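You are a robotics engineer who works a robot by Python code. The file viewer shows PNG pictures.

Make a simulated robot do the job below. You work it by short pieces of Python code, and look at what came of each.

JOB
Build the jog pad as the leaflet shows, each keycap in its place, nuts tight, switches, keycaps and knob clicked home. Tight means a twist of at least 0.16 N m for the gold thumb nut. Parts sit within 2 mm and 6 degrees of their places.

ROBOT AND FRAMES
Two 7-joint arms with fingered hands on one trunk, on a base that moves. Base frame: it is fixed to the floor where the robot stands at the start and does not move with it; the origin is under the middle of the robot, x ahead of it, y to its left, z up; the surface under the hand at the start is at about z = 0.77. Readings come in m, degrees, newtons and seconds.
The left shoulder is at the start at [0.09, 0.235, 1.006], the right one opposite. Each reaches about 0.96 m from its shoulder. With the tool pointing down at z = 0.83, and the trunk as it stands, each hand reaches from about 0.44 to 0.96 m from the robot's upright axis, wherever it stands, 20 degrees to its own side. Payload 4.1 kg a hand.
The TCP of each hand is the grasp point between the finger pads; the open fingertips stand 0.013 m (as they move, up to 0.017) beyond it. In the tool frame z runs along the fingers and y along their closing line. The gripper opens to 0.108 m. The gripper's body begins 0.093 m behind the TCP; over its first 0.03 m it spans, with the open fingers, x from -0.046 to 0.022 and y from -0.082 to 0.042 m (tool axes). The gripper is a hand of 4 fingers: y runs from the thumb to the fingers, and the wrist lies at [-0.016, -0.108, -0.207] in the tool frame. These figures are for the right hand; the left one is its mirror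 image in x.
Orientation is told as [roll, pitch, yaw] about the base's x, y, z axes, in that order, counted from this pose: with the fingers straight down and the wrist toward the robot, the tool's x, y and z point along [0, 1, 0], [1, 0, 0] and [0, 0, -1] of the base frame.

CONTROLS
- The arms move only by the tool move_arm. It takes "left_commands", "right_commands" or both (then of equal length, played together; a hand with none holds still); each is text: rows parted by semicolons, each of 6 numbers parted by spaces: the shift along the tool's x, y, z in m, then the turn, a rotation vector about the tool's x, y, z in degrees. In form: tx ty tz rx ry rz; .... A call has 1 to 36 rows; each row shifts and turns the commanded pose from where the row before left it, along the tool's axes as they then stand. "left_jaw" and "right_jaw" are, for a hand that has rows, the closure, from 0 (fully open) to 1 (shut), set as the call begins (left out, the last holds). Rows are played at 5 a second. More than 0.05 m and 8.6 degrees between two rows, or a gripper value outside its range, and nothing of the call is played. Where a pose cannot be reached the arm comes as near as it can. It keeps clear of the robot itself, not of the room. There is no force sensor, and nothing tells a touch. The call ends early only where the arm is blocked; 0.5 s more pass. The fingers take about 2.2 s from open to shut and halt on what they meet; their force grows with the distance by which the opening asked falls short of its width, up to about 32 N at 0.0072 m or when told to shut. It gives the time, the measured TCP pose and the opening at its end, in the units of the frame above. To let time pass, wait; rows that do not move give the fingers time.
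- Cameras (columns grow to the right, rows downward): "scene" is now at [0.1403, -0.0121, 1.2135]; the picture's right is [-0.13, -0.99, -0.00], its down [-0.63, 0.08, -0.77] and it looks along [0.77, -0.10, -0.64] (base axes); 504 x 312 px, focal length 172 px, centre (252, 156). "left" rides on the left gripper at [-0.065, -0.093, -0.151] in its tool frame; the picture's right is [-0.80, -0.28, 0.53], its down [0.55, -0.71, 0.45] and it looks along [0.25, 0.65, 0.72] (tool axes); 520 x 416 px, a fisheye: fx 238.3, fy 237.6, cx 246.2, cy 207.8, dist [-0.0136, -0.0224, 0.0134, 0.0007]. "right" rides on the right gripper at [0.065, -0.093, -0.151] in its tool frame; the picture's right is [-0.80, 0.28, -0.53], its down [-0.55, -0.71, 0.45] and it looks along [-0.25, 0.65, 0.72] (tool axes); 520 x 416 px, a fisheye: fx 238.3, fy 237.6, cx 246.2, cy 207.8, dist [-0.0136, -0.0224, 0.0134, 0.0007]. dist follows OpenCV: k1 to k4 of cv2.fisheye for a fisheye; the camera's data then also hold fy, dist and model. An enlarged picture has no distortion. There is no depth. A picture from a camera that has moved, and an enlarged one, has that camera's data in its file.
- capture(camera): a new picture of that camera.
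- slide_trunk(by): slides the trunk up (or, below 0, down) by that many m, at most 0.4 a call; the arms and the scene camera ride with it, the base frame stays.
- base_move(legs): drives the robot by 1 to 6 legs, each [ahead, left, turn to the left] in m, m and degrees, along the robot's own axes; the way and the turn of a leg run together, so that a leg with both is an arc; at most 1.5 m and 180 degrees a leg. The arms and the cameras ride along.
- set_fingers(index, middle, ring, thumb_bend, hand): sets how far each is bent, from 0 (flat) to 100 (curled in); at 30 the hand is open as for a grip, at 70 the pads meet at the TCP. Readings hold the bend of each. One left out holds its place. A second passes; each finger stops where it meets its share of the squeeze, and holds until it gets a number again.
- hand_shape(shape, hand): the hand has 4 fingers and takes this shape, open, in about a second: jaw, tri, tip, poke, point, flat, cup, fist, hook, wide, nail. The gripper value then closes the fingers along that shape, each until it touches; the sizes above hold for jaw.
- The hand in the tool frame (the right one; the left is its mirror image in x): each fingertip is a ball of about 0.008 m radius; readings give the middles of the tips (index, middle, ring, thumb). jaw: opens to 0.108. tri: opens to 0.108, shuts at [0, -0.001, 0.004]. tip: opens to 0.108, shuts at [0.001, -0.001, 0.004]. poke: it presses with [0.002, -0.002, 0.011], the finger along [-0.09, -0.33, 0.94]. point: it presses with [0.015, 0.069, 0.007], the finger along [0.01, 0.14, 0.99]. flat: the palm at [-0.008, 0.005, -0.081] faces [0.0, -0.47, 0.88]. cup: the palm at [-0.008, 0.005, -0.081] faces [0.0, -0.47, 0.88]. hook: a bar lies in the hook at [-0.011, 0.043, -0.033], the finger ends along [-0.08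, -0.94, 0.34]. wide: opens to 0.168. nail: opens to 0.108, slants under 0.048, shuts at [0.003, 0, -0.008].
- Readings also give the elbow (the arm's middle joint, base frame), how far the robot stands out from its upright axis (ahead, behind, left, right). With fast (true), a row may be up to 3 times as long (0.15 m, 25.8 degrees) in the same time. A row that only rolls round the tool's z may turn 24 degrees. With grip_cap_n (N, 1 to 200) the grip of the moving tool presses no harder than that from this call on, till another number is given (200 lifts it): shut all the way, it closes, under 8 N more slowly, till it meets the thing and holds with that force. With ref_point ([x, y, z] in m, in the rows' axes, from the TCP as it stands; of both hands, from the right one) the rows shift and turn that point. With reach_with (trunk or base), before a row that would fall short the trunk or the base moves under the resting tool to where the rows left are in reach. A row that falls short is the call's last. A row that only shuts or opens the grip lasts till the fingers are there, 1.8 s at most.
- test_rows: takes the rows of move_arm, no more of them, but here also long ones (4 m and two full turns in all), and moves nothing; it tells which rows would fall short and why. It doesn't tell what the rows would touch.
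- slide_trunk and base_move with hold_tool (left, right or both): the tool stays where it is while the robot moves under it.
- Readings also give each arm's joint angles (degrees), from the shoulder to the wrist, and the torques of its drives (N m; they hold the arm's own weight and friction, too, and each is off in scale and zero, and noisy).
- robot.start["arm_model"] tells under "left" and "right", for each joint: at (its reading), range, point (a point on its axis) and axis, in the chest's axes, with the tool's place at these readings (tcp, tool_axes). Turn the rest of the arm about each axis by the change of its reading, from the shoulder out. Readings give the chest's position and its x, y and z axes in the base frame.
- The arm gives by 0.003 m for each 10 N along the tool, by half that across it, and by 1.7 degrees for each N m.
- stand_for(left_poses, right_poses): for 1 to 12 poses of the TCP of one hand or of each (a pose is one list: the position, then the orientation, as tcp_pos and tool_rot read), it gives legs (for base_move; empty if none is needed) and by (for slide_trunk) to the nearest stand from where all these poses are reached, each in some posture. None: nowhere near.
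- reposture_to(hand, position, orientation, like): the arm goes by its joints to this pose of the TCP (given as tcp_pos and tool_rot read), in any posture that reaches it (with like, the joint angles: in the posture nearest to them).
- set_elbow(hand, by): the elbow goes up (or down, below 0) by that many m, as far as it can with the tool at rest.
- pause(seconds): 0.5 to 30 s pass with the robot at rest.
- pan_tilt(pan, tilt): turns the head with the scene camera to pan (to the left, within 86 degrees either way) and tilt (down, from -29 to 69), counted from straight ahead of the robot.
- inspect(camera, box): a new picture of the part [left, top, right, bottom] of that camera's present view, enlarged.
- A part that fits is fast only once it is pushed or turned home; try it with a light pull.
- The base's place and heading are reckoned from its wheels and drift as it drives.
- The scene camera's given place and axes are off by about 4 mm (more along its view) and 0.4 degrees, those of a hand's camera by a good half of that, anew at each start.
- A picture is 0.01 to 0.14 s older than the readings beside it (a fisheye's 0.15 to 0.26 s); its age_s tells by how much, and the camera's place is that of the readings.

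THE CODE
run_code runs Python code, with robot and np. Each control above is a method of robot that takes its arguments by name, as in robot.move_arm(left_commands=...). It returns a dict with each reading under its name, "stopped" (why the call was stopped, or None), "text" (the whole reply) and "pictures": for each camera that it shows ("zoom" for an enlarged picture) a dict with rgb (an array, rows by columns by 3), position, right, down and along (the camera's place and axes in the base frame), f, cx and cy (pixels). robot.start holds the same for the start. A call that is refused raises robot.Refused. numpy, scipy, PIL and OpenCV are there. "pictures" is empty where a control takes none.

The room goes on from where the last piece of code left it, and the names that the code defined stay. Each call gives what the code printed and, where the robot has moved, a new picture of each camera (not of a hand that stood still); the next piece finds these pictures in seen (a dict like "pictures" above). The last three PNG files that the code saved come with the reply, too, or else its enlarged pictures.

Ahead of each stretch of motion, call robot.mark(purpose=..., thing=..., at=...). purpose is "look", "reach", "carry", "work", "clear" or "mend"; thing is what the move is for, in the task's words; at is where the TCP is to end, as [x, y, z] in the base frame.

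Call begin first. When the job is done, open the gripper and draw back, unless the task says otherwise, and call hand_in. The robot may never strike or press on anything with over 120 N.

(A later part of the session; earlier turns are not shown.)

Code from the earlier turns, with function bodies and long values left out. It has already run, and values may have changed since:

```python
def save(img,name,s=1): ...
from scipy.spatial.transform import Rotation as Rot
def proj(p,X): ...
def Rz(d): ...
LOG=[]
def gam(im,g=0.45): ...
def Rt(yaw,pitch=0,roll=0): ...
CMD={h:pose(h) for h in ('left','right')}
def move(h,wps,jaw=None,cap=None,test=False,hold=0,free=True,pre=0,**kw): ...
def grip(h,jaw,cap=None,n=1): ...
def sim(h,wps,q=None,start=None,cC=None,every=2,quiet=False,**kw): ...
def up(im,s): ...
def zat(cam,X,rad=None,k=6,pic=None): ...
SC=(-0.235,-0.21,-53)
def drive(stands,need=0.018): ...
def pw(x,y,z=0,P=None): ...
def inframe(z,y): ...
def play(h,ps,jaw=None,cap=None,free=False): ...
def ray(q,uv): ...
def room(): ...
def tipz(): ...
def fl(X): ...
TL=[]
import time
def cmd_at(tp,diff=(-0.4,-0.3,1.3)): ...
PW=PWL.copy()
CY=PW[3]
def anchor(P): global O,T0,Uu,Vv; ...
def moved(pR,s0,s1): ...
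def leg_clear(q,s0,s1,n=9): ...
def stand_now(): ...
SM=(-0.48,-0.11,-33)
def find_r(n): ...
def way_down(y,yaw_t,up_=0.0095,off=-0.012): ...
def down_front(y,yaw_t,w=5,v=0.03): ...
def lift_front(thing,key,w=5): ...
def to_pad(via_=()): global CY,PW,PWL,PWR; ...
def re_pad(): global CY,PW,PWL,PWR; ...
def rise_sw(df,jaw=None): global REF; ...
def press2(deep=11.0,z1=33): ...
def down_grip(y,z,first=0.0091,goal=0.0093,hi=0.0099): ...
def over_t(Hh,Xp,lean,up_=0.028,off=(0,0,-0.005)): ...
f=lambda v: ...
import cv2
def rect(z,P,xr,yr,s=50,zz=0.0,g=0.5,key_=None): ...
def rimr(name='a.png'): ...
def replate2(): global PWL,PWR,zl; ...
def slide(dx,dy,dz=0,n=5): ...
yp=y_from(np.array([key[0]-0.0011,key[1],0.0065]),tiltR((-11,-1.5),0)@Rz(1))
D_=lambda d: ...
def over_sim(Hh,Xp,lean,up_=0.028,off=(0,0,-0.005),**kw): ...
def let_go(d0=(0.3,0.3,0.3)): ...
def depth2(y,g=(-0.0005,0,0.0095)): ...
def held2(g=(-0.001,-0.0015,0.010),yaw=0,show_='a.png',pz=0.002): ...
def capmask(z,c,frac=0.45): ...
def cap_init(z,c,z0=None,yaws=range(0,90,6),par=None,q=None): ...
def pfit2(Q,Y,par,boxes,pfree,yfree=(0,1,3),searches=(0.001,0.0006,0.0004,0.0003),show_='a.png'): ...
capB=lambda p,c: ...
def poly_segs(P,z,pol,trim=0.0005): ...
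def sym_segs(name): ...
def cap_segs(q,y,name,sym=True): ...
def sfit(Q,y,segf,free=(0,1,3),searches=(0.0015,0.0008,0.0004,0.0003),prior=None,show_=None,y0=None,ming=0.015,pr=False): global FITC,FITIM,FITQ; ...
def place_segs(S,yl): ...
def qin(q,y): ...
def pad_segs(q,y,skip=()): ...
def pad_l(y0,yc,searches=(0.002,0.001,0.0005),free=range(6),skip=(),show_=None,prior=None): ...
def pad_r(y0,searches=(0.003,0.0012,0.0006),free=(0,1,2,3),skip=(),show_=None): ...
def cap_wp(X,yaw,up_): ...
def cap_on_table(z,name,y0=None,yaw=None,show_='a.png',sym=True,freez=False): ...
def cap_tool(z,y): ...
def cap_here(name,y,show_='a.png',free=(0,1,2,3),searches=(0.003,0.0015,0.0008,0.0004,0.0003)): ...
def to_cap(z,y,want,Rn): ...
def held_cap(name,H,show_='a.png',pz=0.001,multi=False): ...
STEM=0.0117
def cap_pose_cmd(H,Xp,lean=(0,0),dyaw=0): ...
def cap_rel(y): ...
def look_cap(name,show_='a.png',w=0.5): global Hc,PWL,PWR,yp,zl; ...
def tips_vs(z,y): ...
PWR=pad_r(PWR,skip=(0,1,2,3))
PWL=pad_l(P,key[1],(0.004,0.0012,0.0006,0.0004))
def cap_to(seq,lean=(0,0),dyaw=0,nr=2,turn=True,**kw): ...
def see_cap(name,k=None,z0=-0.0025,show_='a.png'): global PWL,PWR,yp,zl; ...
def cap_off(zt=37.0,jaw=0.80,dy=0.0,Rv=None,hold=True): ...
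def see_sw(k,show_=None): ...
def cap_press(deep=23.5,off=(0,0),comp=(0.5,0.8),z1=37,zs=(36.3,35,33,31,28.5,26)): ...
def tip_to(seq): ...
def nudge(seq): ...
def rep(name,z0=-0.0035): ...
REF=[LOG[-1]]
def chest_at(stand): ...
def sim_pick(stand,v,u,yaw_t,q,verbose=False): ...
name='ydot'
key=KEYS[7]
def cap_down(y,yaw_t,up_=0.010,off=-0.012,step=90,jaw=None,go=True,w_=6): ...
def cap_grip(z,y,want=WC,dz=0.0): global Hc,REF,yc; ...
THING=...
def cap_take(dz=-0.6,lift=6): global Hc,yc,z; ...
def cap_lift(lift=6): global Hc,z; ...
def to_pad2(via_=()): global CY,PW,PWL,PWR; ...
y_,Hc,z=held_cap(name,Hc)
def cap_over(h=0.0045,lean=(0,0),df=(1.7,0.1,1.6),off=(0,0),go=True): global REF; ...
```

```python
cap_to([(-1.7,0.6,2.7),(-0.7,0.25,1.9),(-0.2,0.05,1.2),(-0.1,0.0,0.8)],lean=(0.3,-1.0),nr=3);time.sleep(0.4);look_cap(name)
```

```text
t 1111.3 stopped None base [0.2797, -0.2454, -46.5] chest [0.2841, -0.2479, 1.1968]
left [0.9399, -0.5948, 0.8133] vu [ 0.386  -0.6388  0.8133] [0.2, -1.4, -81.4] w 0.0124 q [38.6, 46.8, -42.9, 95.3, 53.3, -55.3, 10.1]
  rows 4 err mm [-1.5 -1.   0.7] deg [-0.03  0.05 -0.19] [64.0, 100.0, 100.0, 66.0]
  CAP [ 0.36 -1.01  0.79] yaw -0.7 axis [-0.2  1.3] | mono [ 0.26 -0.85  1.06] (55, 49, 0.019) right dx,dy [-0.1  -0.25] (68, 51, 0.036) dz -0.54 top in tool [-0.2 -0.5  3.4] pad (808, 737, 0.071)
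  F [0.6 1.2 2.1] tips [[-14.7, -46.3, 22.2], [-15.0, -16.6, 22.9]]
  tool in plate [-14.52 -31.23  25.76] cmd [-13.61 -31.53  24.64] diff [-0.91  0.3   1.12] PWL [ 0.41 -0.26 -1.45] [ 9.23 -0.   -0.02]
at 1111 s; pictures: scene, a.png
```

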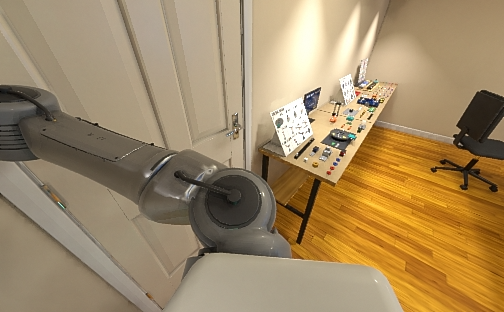

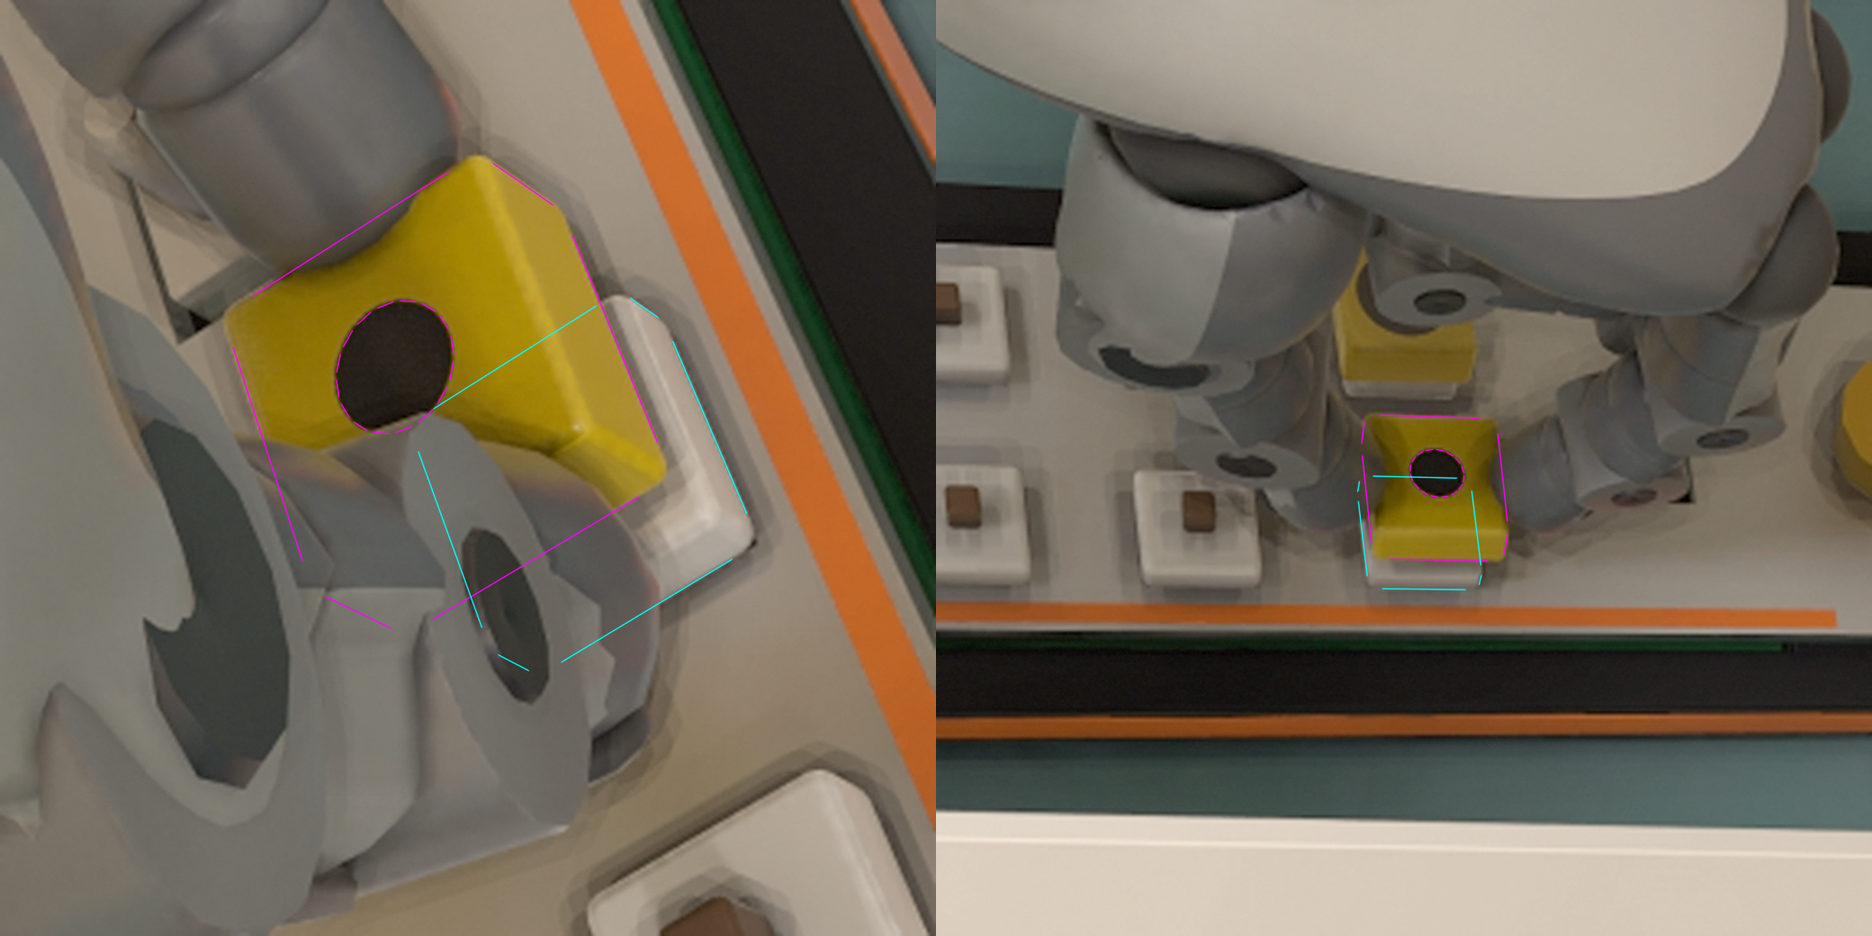

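```python
nudge([(-0.05,0.3,-0.1),(-0.15,0.6,-0.3),(-0.2,0.75,-0.4)]);time.sleep(0.4);look_cap(name)
```

```text
t 1112.5 stopped None base [0.2797, -0.2454, -46.5] chest [0.2841, -0.2479, 1.1968]
left [0.9423, -0.5933, 0.8114] vu [ 0.3885 -0.6376  0.8114] [0.2, -1.4, -81.4] w 0.0125 q [38.5, 46.9, -42.9, 95.4, 53.3, -55.2, 10.1]
  rows 3 err mm [ 1.2 -0.2 -0.8] deg [-0.03  0.05 -0.19] [64.0, 100.0, 100.0, 66.0]
  CAP [0.31 0.05 0.03] yaw -0.7 axis [-0.2  1.3] | mono [0.19 0.22 0.33] (56, 49, 0.017) right dx,dy [-0.13 -0.28] (67, 51, 0.058) dz -0.59 top in tool [-0.1 -0.5  3.5] pad (831, 717, 0.064)
  F [0.3 0.4 1.2] tips [[-14.7, -45.2, 21.5], [-15.1, -15.5, 22.2]]
  tool in plate [-14.62 -30.14  25.1 ] cmd [-13.81 -30.78  24.24] diff [-0.81  0.64  0.87] PWL [ 1.03 -0.77 -1.03] [9.26 0.06 0.02]
at 1112 s; pictures: scene, a.png
```

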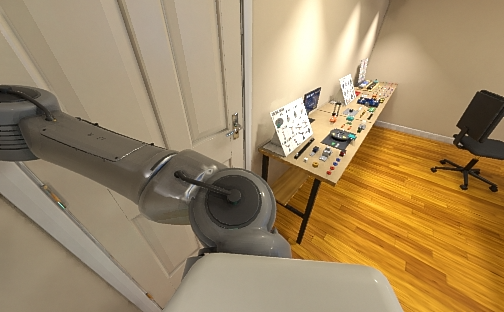

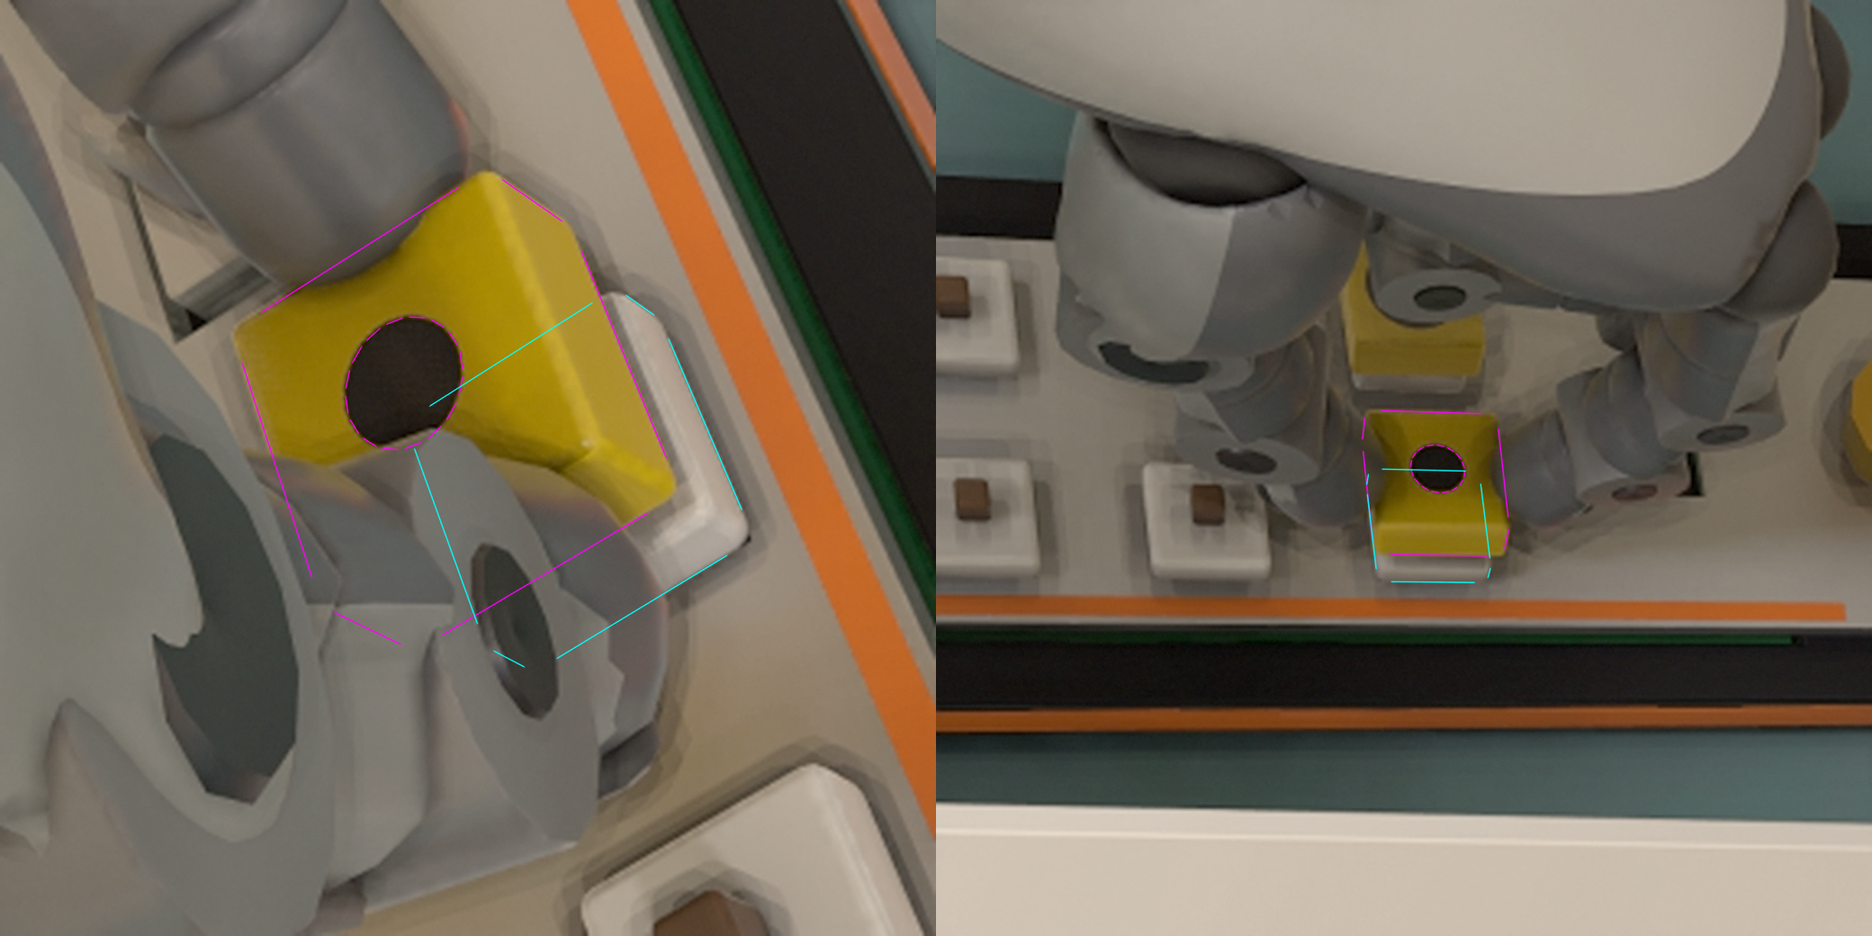

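```python
nudge([(-0.15,-0.05,-0.5),(-0.25,-0.1,-1.2),(-0.25,-0.1,-2.0),(-0.25,-0.1,-2.7)]);time.sleep(0.4);look_cap(name)
```

```text
t 1113.8 stopped None base [0.2797, -0.2454, -46.5] chest [0.2841, -0.2478, 1.1968]
left [0.9401, -0.594, 0.8088] vu [ 0.3863 -0.6381  0.8088] [0.2, -1.4, -81.4] w 0.0129 q [38.4, 46.7, -43.0, 95.1, 53.1, -55.0, 10.0]
  rows 4 err mm [-0.8 -0.8 -0.7] deg [-0.03  0.05 -0.19] [64.0, 100.0, 100.0, 66.0]
  CAP [-0.02 -0.12 -2.56] yaw -0.8 axis [-0.4  0.6] | mono [-0.09 -0.01 -2.38] (57, 51, 0.018) right dx,dy [-0.02 -0.17] (68, 53, 0.042) dz -0.37 top in tool [-0.1 -0.7  3.3] pad (821, 734, 0.065)
  F [ 0.  -0.3  0.4] tips [[-15.1, -45.7, 18.8], [-15.4, -16.0, 19.4]]
  tool in plate [-14.98 -30.63  22.35] cmd [-14.06 -30.88  21.54] diff [-0.92  0.25  0.81] PWL [ 1.3   0.35 -1.2 ] [ 9.3   0.16 -0.02]
at 1114 s; pictures: scene, a.png
```

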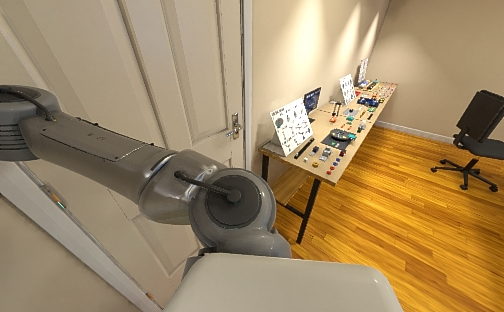

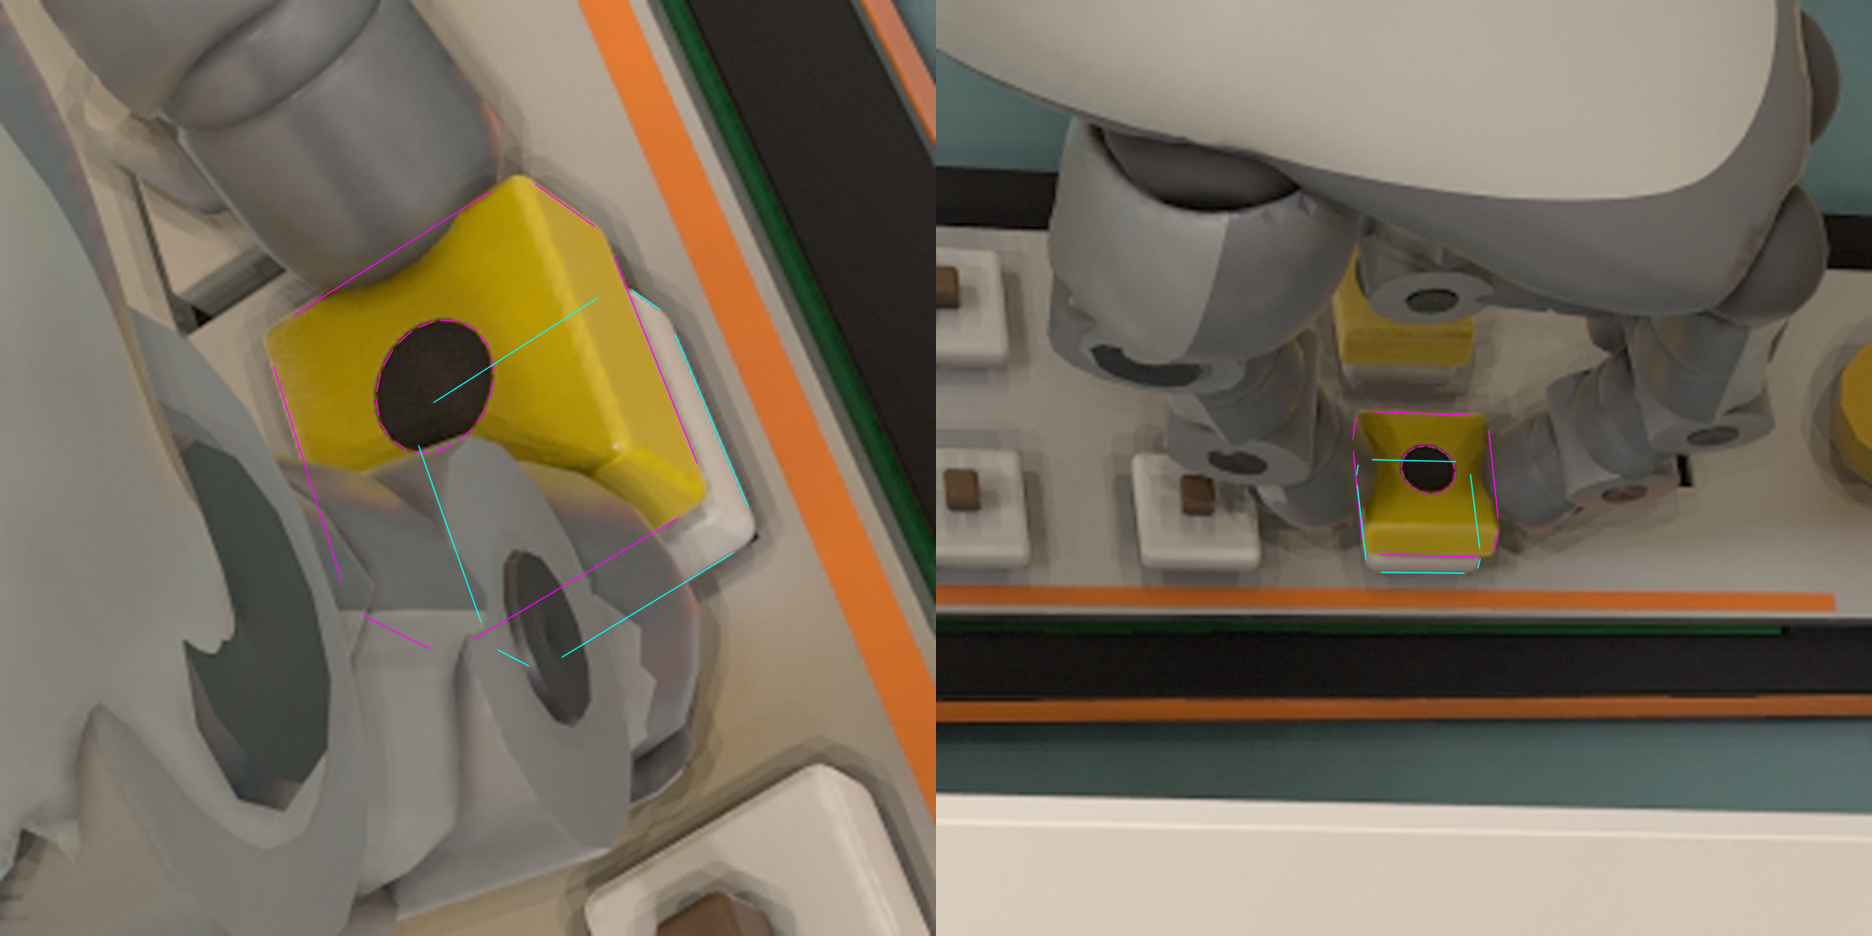

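```python
zr=zat('right',pw(*yp[:3],PWR)+[0,0,0.004],k=12);qr=inframe(zr,PWR)
def onx(q,u,v,x): o,d=ray(q,u,v);X=o+d*(x-o[0])/d[0];return np.round((X-[*key,0])*1000,1)
for nm,(u,v),hw in (('iDIP',(1624,493),8.0),('iPIP',(1713,435),9.0),('tIP',(1238,461),10.0)):
    print(nm,[onx(qr,(u-936)/1.8,v/1.8,key[0]-w/1000).tolist() for w in (hw-1,hw,hw+1)])
print('view',np.round(qr['along'],2),tipz()-np.r_[key,0]*1000)
im=up(gam(zr['rgb'],0.7),3)
def ball(im,q,c,r,s,col=(0,255,255)):
    u=proj(q,np.array([c]))[0];R_=q['f']*r/((np.array(c)-q['position'])@q['along']);cv2.circle(im,(int(u[0]*s),int(u[1]*s)),int(R_*s),col,1)
for t in tipz()/1000: ball(im,qr,t,0.008,3)
save(im[500:1100,300:1500],'b.png')
robot.mark(purpose='clear',thing=THING[name],at=fl(CMD['left'][0]))
grip('left',0.83,5,n=2);rep(name,-0.0025)
```

```text
iDIP [[-7.0, -25.3, 27.3], [-8.0, -24.8, 29.4], [-9.0, -24.4, 31.6]]
iPIP [[-8.0, -34.3, 48.3], [-9.0, -33.8, 50.4], [-10.0, -33.3, 52.4]]
tIP [[-9.0, 26.7, 38.9], [-10.0, 26.9, 41.0], [-11.0, 27.1, 43.1]]
view [ 0.15 -0.42 -0.89] [[ -0.1 -15.7  18.8]
 [ -0.4  14.   19.4]]
t 1115.0 stopped None base [0.2797, -0.2454, -46.5] chest [0.2841, -0.2479, 1.1968]
left [0.9401, -0.5942, 0.8088] vu [ 0.3862 -0.6383  0.8088] [0.2, -1.4, -81.4] w 0.0164 q [38.4, 46.7, -43.0, 95.1, 53.1, -55.0, 10.0]
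   [62.0, 97.0, 98.0, 64.0] [[-0.0002, 0.0167, 0.0048], [0.0098, -0.0042, -0.0579], [0.0273, -0.007, -0.0646], [0.0008, -0.0176, 0.0036]]
  cap 7 [ 0.08 -0.22 -2.81] yaw -1.2 axis [ 0.2 -0.2] (148, 124, 0.036)
  tool in plate [-14.97 -30.78  22.49] cmd [-14.06 -30.88  21.54] diff [-0.92  0.1   0.95] PWL [ 1.35  0.31 -1.33] [ 9.26  0.01 -0.12]
  tips [[-0.3, -17.6, 18.0], [1.0, 16.7, 18.5]] F [-0.2 -0.7 -0.2]
at 1115 s; pictures: scene, left, b.png, a.png
```

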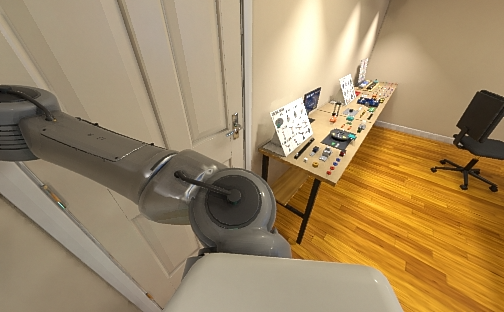

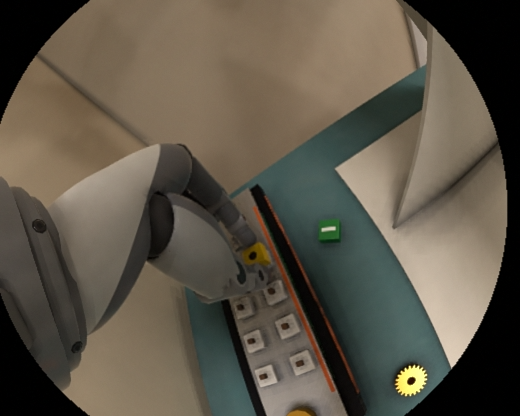

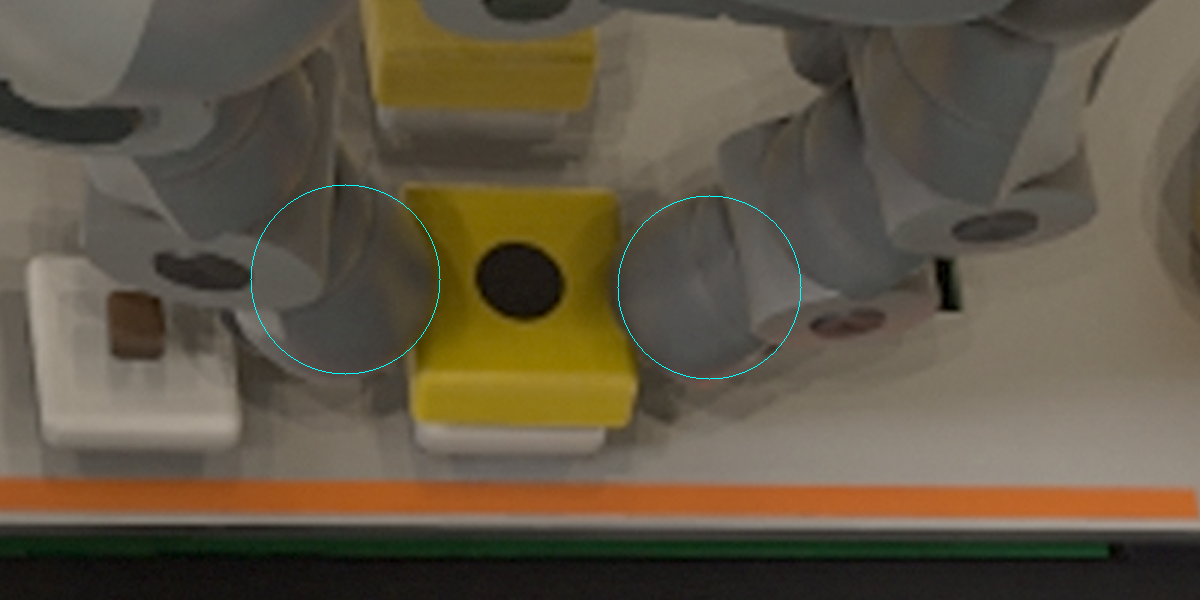

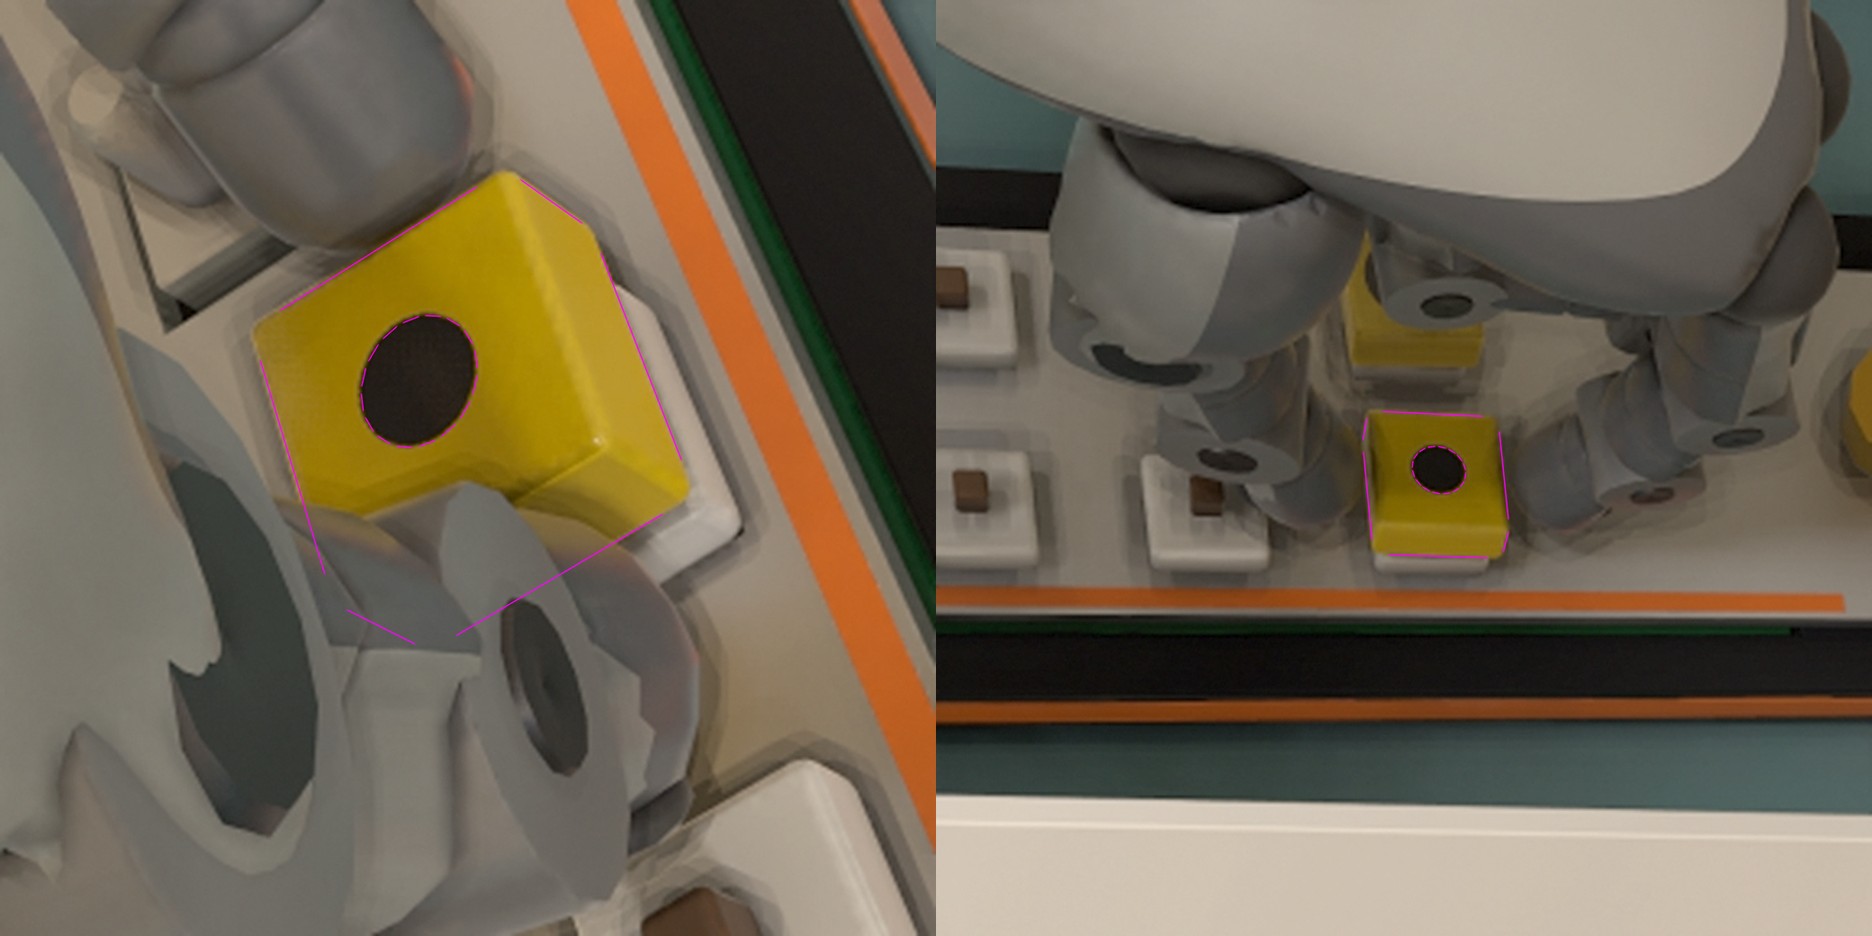

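```python
POFF=np.array([3.0,8.0])
def cap_up(zt=36.5,df=None,first=((0,0,1.5),(0,0,5))):
    """from the opened pinch: rise to the start of the press, upright; then shut the tips"""
    global REF
    t=TL[-1];Mm=Rz(CY);p0,R0=CMD['left'];K=np.r_[key,0]*1000;Rv=Rt(CY-90)
    if df is None: df=t['tp']*1000-Mm.T@(p0-PW[:3])*1000;df[2]=0.8
    pg=cmd_at(K+[*POFF,zt],df);rv=Rot.from_matrix(Rv@R0.T).as_rotvec();robot.mark(purpose='work',thing=THING[name],at=fl(cmd_at(K+[*POFF,24],df)))
    ps=[(p0+Mm@np.array(d)/1000,R0) for d in first];p1=ps[-1][0];n=3 if np.linalg.norm(rv)<0.14 else 4
    for a,b in (((0.6,0.05),(0.92,0.5),(1,1)) if n==3 else ((0.55,0.1),(0.9,0.4),(1,0.75),(1,1))): ps.append((np.r_[(p1+(pg-p1)*b)[:2],p1[2]+(pg[2]-p1[2])*a],Rot.from_rotvec(rv*b).as_matrix()@R0))
    play('left',ps);grip('left',1.0,200);REF=[LOG[-1]];rep(name,-0.0025)
cap_up()
```

```text
t 1116.5 stopped None base [0.2797, -0.2454, -46.5] chest [0.2841, -0.2478, 1.1968]
left [0.9422, -0.5837, 0.8241] vu [ 0.3895 -0.6281  0.8241] [0.1, -0.1, -80.9] w 0.016 q [38.7, 48.4, -42.3, 97.1, 54.4, -57.3, 11.0]
  rows 5 err mm [-0.2  0.4  0.4] deg [-0.08 -0.11 -0.11] [62.0, 93.0, 95.0, 64.0]
t 1117.6 stopped None base [0.2797, -0.2454, -46.5] chest [0.2841, -0.2479, 1.1968]
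left [0.9421, -0.5839, 0.824] vu [ 0.3894 -0.6283  0.824 ] [0.1, -0.1, -80.9] w 0.0 q [38.8, 48.4, -42.3, 97.0, 54.5, -57.3, 11.0]
   [69.0, 95.0, 96.0, 70.0] [[-0.002, 0.0053, 0.0049], [0.0091, -0.0044, -0.054], [0.0267, -0.0065, -0.0624], [-0.002, -0.0049, 0.0031]]
  cap 7 [ 0.19 -0.   -2.76] yaw -1.7 axis [-0.6  0. ] (101, 95, 0.054)
  tool in plate [-11.94 -21.41  36.51] cmd [-11.08 -22.1   35.7 ] diff [-0.86  0.7   0.81] PWL [ 1.56  0.61 -1.08] [ 9.19 -0.1  -0.02]
  tips [[1.0, 3.3, 31.6], [1.1, 13.5, 33.4]] F [0. 0. 0.]
at 1123 s; pictures: scene, left, a.png
```

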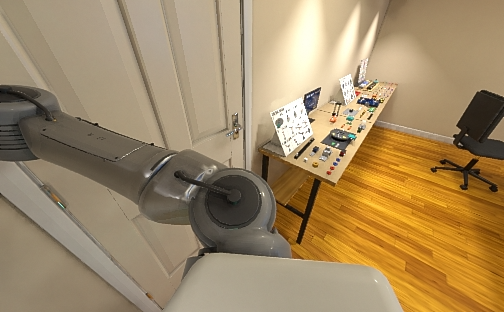

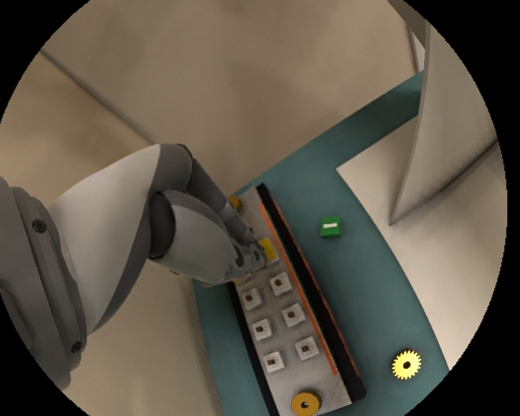

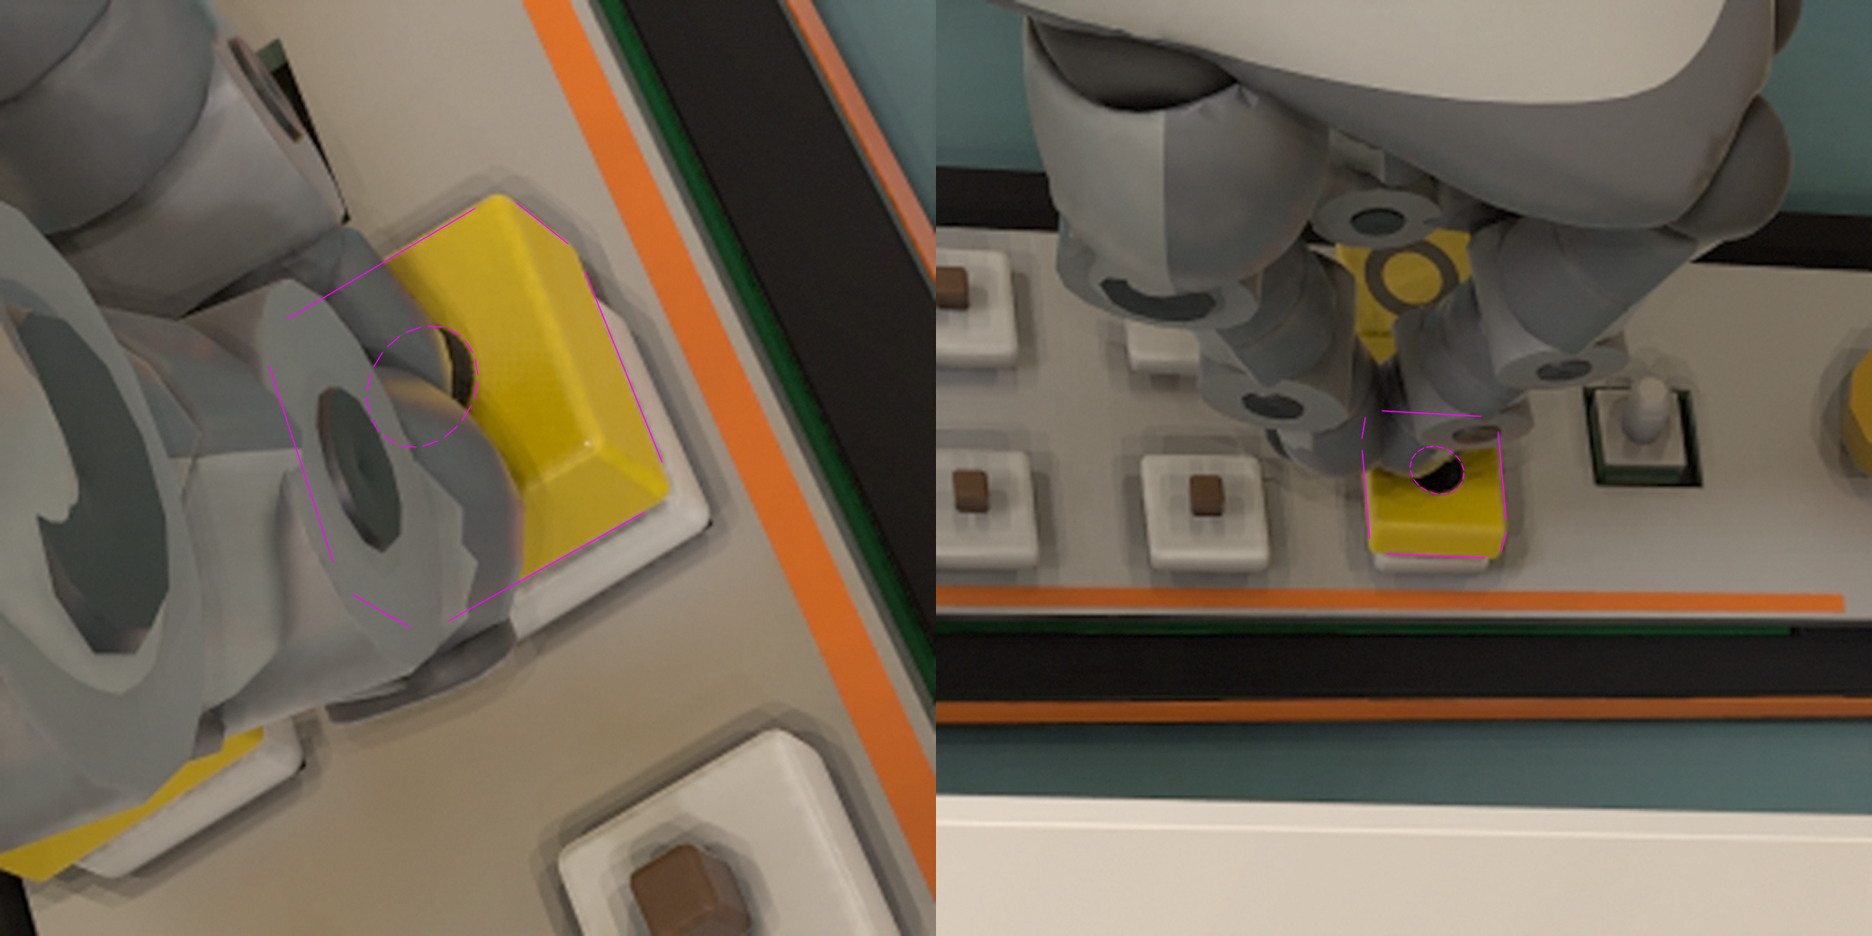

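```python
def tip_press(aim=(1.3,3.0),deep=19.8,comp=(0.4,0.6),z1=31.5,z_c=26.3):
    t0=tipz()[0]-np.r_[key,0]*1000;a=np.array(aim);zz=[29.5,27.5,25.5,23.3,21.2,deep,deep,22,24.5,27,29.5,z1]
    tip_to([np.r_[(t0[:2]+(a-t0[:2])*min(1,(i+1)/2))+np.array(comp)*max(0,z_c-z_)/6.5,z_] for i,z_ in enumerate(zz)])
tip_press(aim=(1.3,2.6));rep(name)
```

```text
t 1128.3 stopped None base [0.2797, -0.2454, -46.5] chest [0.2842, -0.2479, 1.1968]
left [0.9431, -0.5854, 0.8228] vu [ 0.3902 -0.6299  0.8228] [0.0, -0.1, -80.9] w 0.0 q [38.8, 48.3, -42.3, 96.9, 54.6, -57.3, 10.9]
  rows 12 err mm [ 0.3 -0.7 -0.8] deg [-0.1  -0.02 -0.11] [69.0, 99.0, 100.0, 70.0]
  cap 7 [ 0.08 -0.05 -3.88] yaw -1.5 axis [-0.6  0.1] (108, 95, 0.051)
  tool in plate [-11.54 -22.33  36.68] cmd [-10.78 -22.8   35.6 ] diff [-0.76  0.47  1.08] PWL [ 0.65 -0.47 -1.16] [ 9.23 -0.09 -0.25]
  tips [[1.4, 2.4, 31.8], [1.4, 12.6, 33.6]] F [0.3 1.4 1.2]
at 1134 s; pictures: scene, a.png
```

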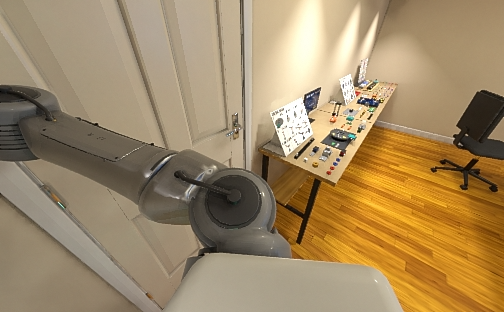

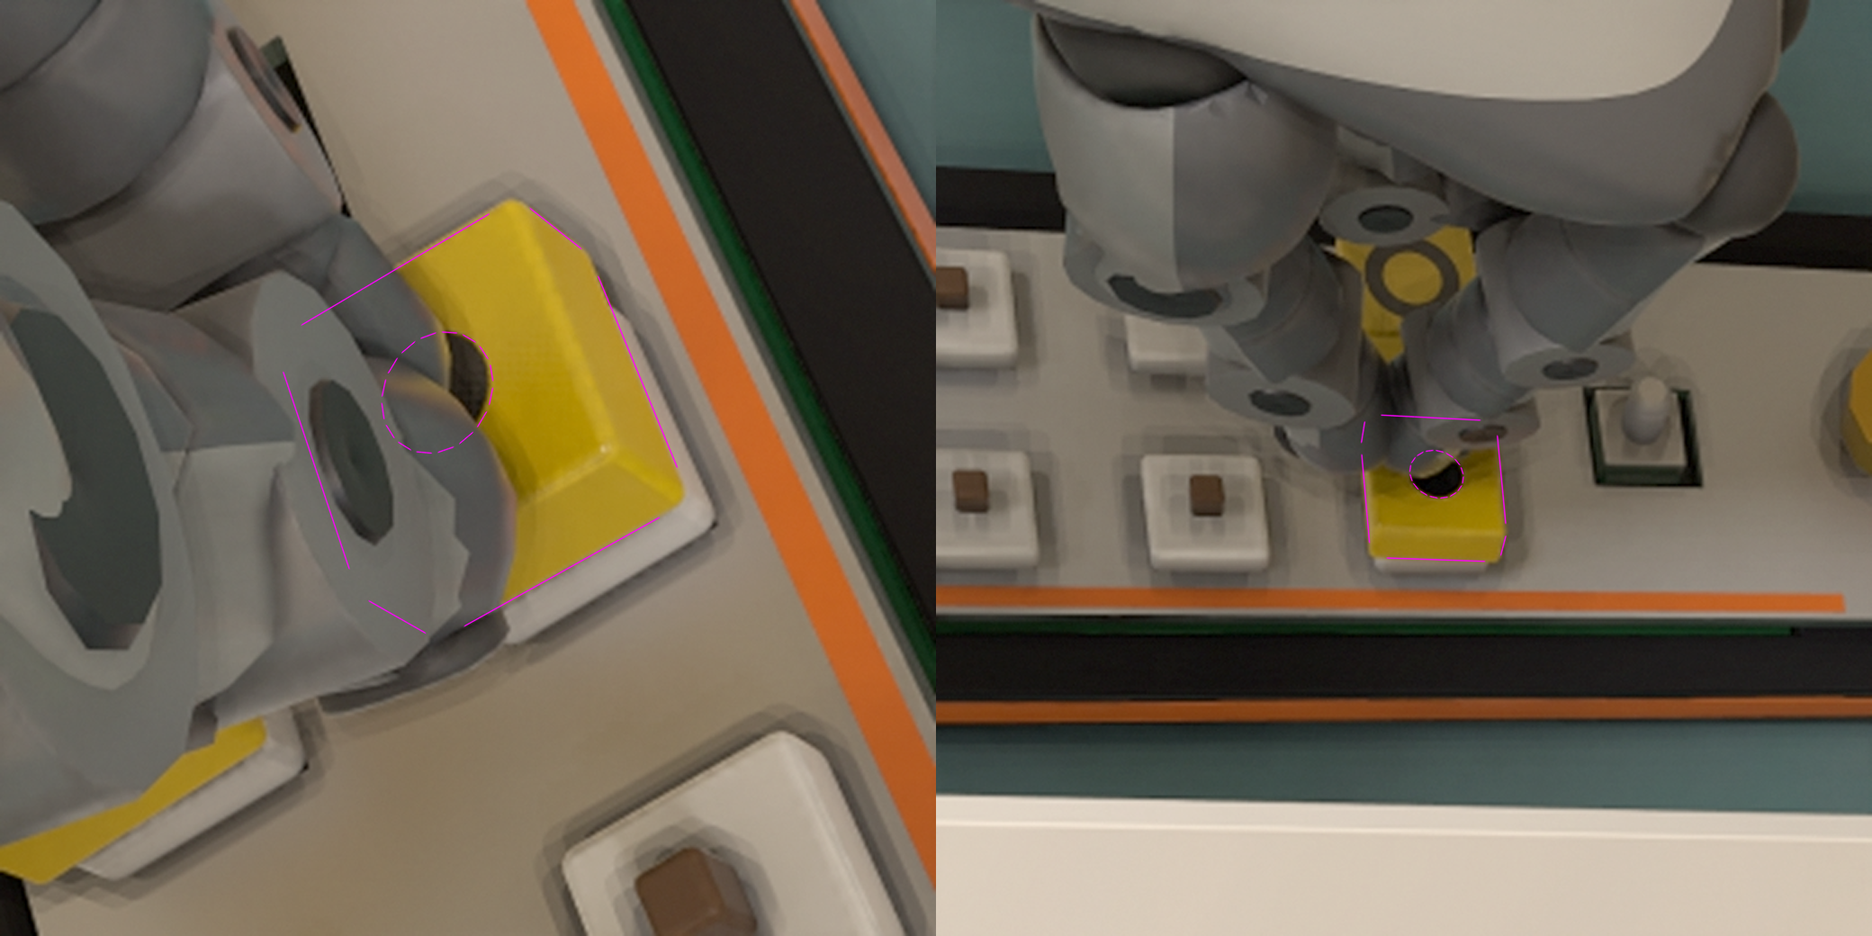

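```python
def cap_around(zt=21.3,yo=-0.3,lean=0.0,jaw=0.815):
    """open the tips and set them at the sides of the seated cap"""
    global REF
    t=TL[-1];Mm=Rz(CY);p0,R0=CMD['left'];K=np.r_[key,0]*1000;Rv=Rt(CY-90);df=t['tp']*1000-Mm.T@(p0-PW[:3])*1000;df[2]=1.2;x0=t['tp']*1000-K
    robot.mark(purpose='work',thing=THING[name]+', light pull',at=fl(cmd_at(K+[0,yo,zt],df)))
    play('left',[(cmd_at(K+d,df),Rv) for d in ([x0[0]*0.6,x0[1]*0.6,x0[2]],[x0[0]*0.15,yo+x0[1]*0.1,x0[2]-0.5],[0,yo,33],[0,yo,28],[0,yo,23.5],[0,yo,zt])],jaw=jaw,cap=5);REF=[LOG[-1]];rep(name)
cap_around(zt=20.5)
```

```text
t 1136.2 stopped None base [0.2797, -0.2454, -46.5] chest [0.2841, -0.2479, 1.1968]
left [0.9411, -0.5939, 0.8071] vu [ 0.3873 -0.6381  0.8071] [0.0, -0.1, -80.9] w 0.0189 q [38.8, 46.3, -43.2, 94.4, 53.4, -56.0, 10.3]
  rows 6 err mm [ 0.4 -0.8 -0.2] deg [-0.1  -0.02 -0.11] [62.0, 93.0, 95.0, 63.0]
  cap 7 [-0.04 -0.01 -3.97] yaw -1.5 axis [ 0.2 -0.1] (149, 128, 0.044)
  tool in plate [-15.34 -30.72  20.88] cmd [-14.24 -30.77  19.3 ] diff [-1.1   0.05  1.58] PWL [ 0.14 -0.42 -2.08] [ 9.26 -0.17 -0.04]
  tips [[-0.2, -18.1, 15.4], [0.1, 17.1, 17.8]] F [0. 0. 0.]
at 1136 s; pictures: scene, left, a.png
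```

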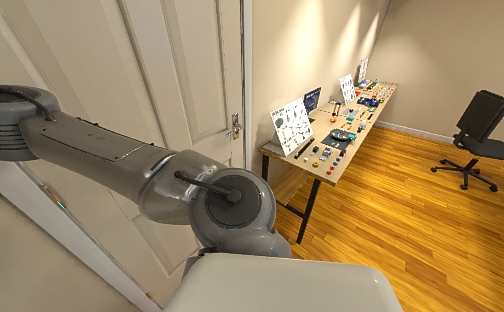

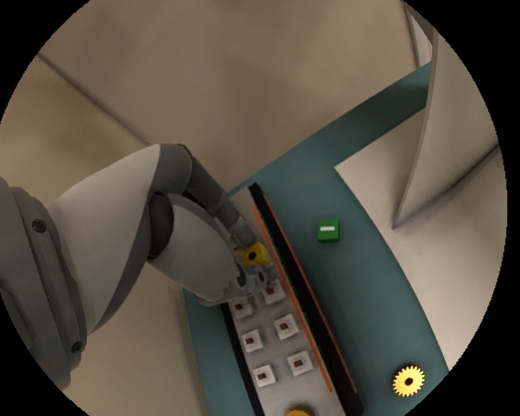

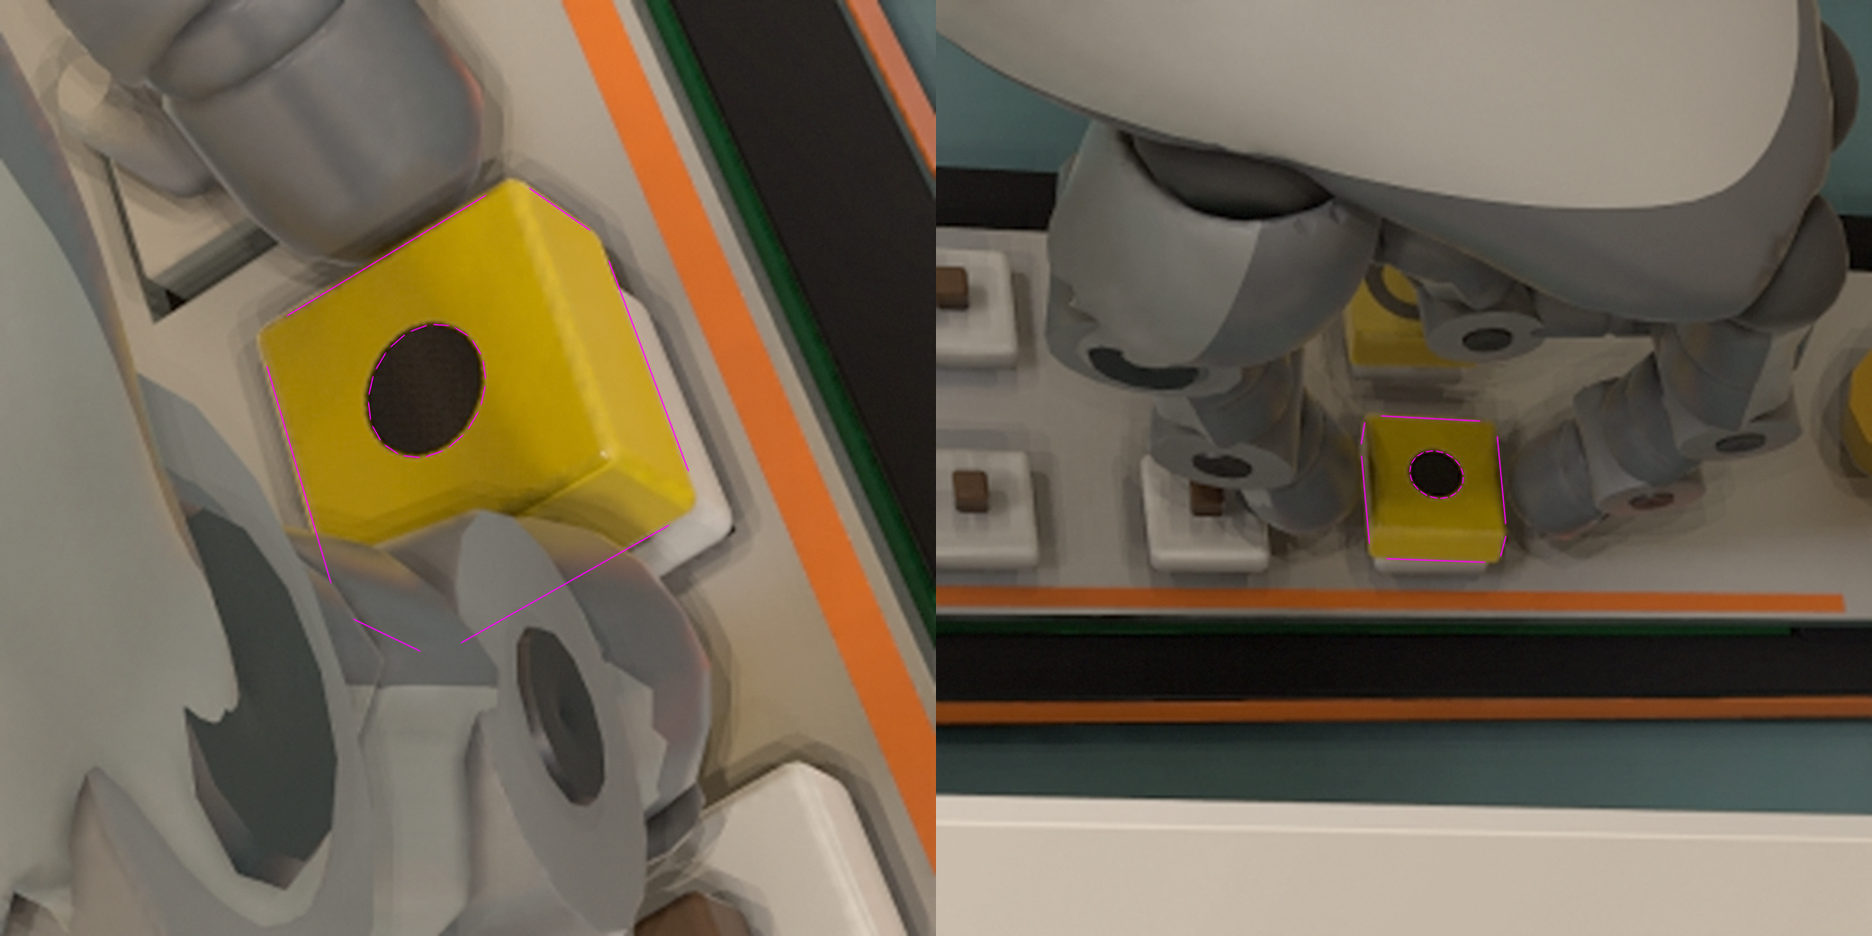

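```python
grip('left',0.86,1,n=3);rep(name)
```

```text
t 1137.3 stopped None base [0.2798, -0.2454, -46.5] chest [0.2842, -0.248, 1.1968]
left [0.9406, -0.594, 0.8069] vu [ 0.3868 -0.6381  0.8069] [0.1, -0.1, -80.9] w 0.0159 q [38.8, 46.3, -43.2, 94.5, 53.2, -56.0, 10.4]
   [62.0, 93.0, 95.0, 64.0] [[0.0005, 0.0161, 0.0049], [0.0097, -0.0041, -0.0513], [0.027, -0.0084, -0.0591], [0.0007, -0.0169, 0.0032]]
  cap 7 [-0.01 -0.11 -4.11] yaw -1.9 axis [0.2 0.4] (147, 122, 0.04)
  tool in plate [-15.33 -30.02  20.18] cmd [-14.24 -30.77  19.3 ] diff [-1.09  0.75  0.88] PWL [-0.24 -0.98 -0.58] [ 9.25  0.05 -0.03]
  tips [[0.1, -16.1, 15.3], [0.4, 16.9, 17.0]] F [-0.6 -1.   0.5]
at 1137 s; pictures: scene, a.png
```

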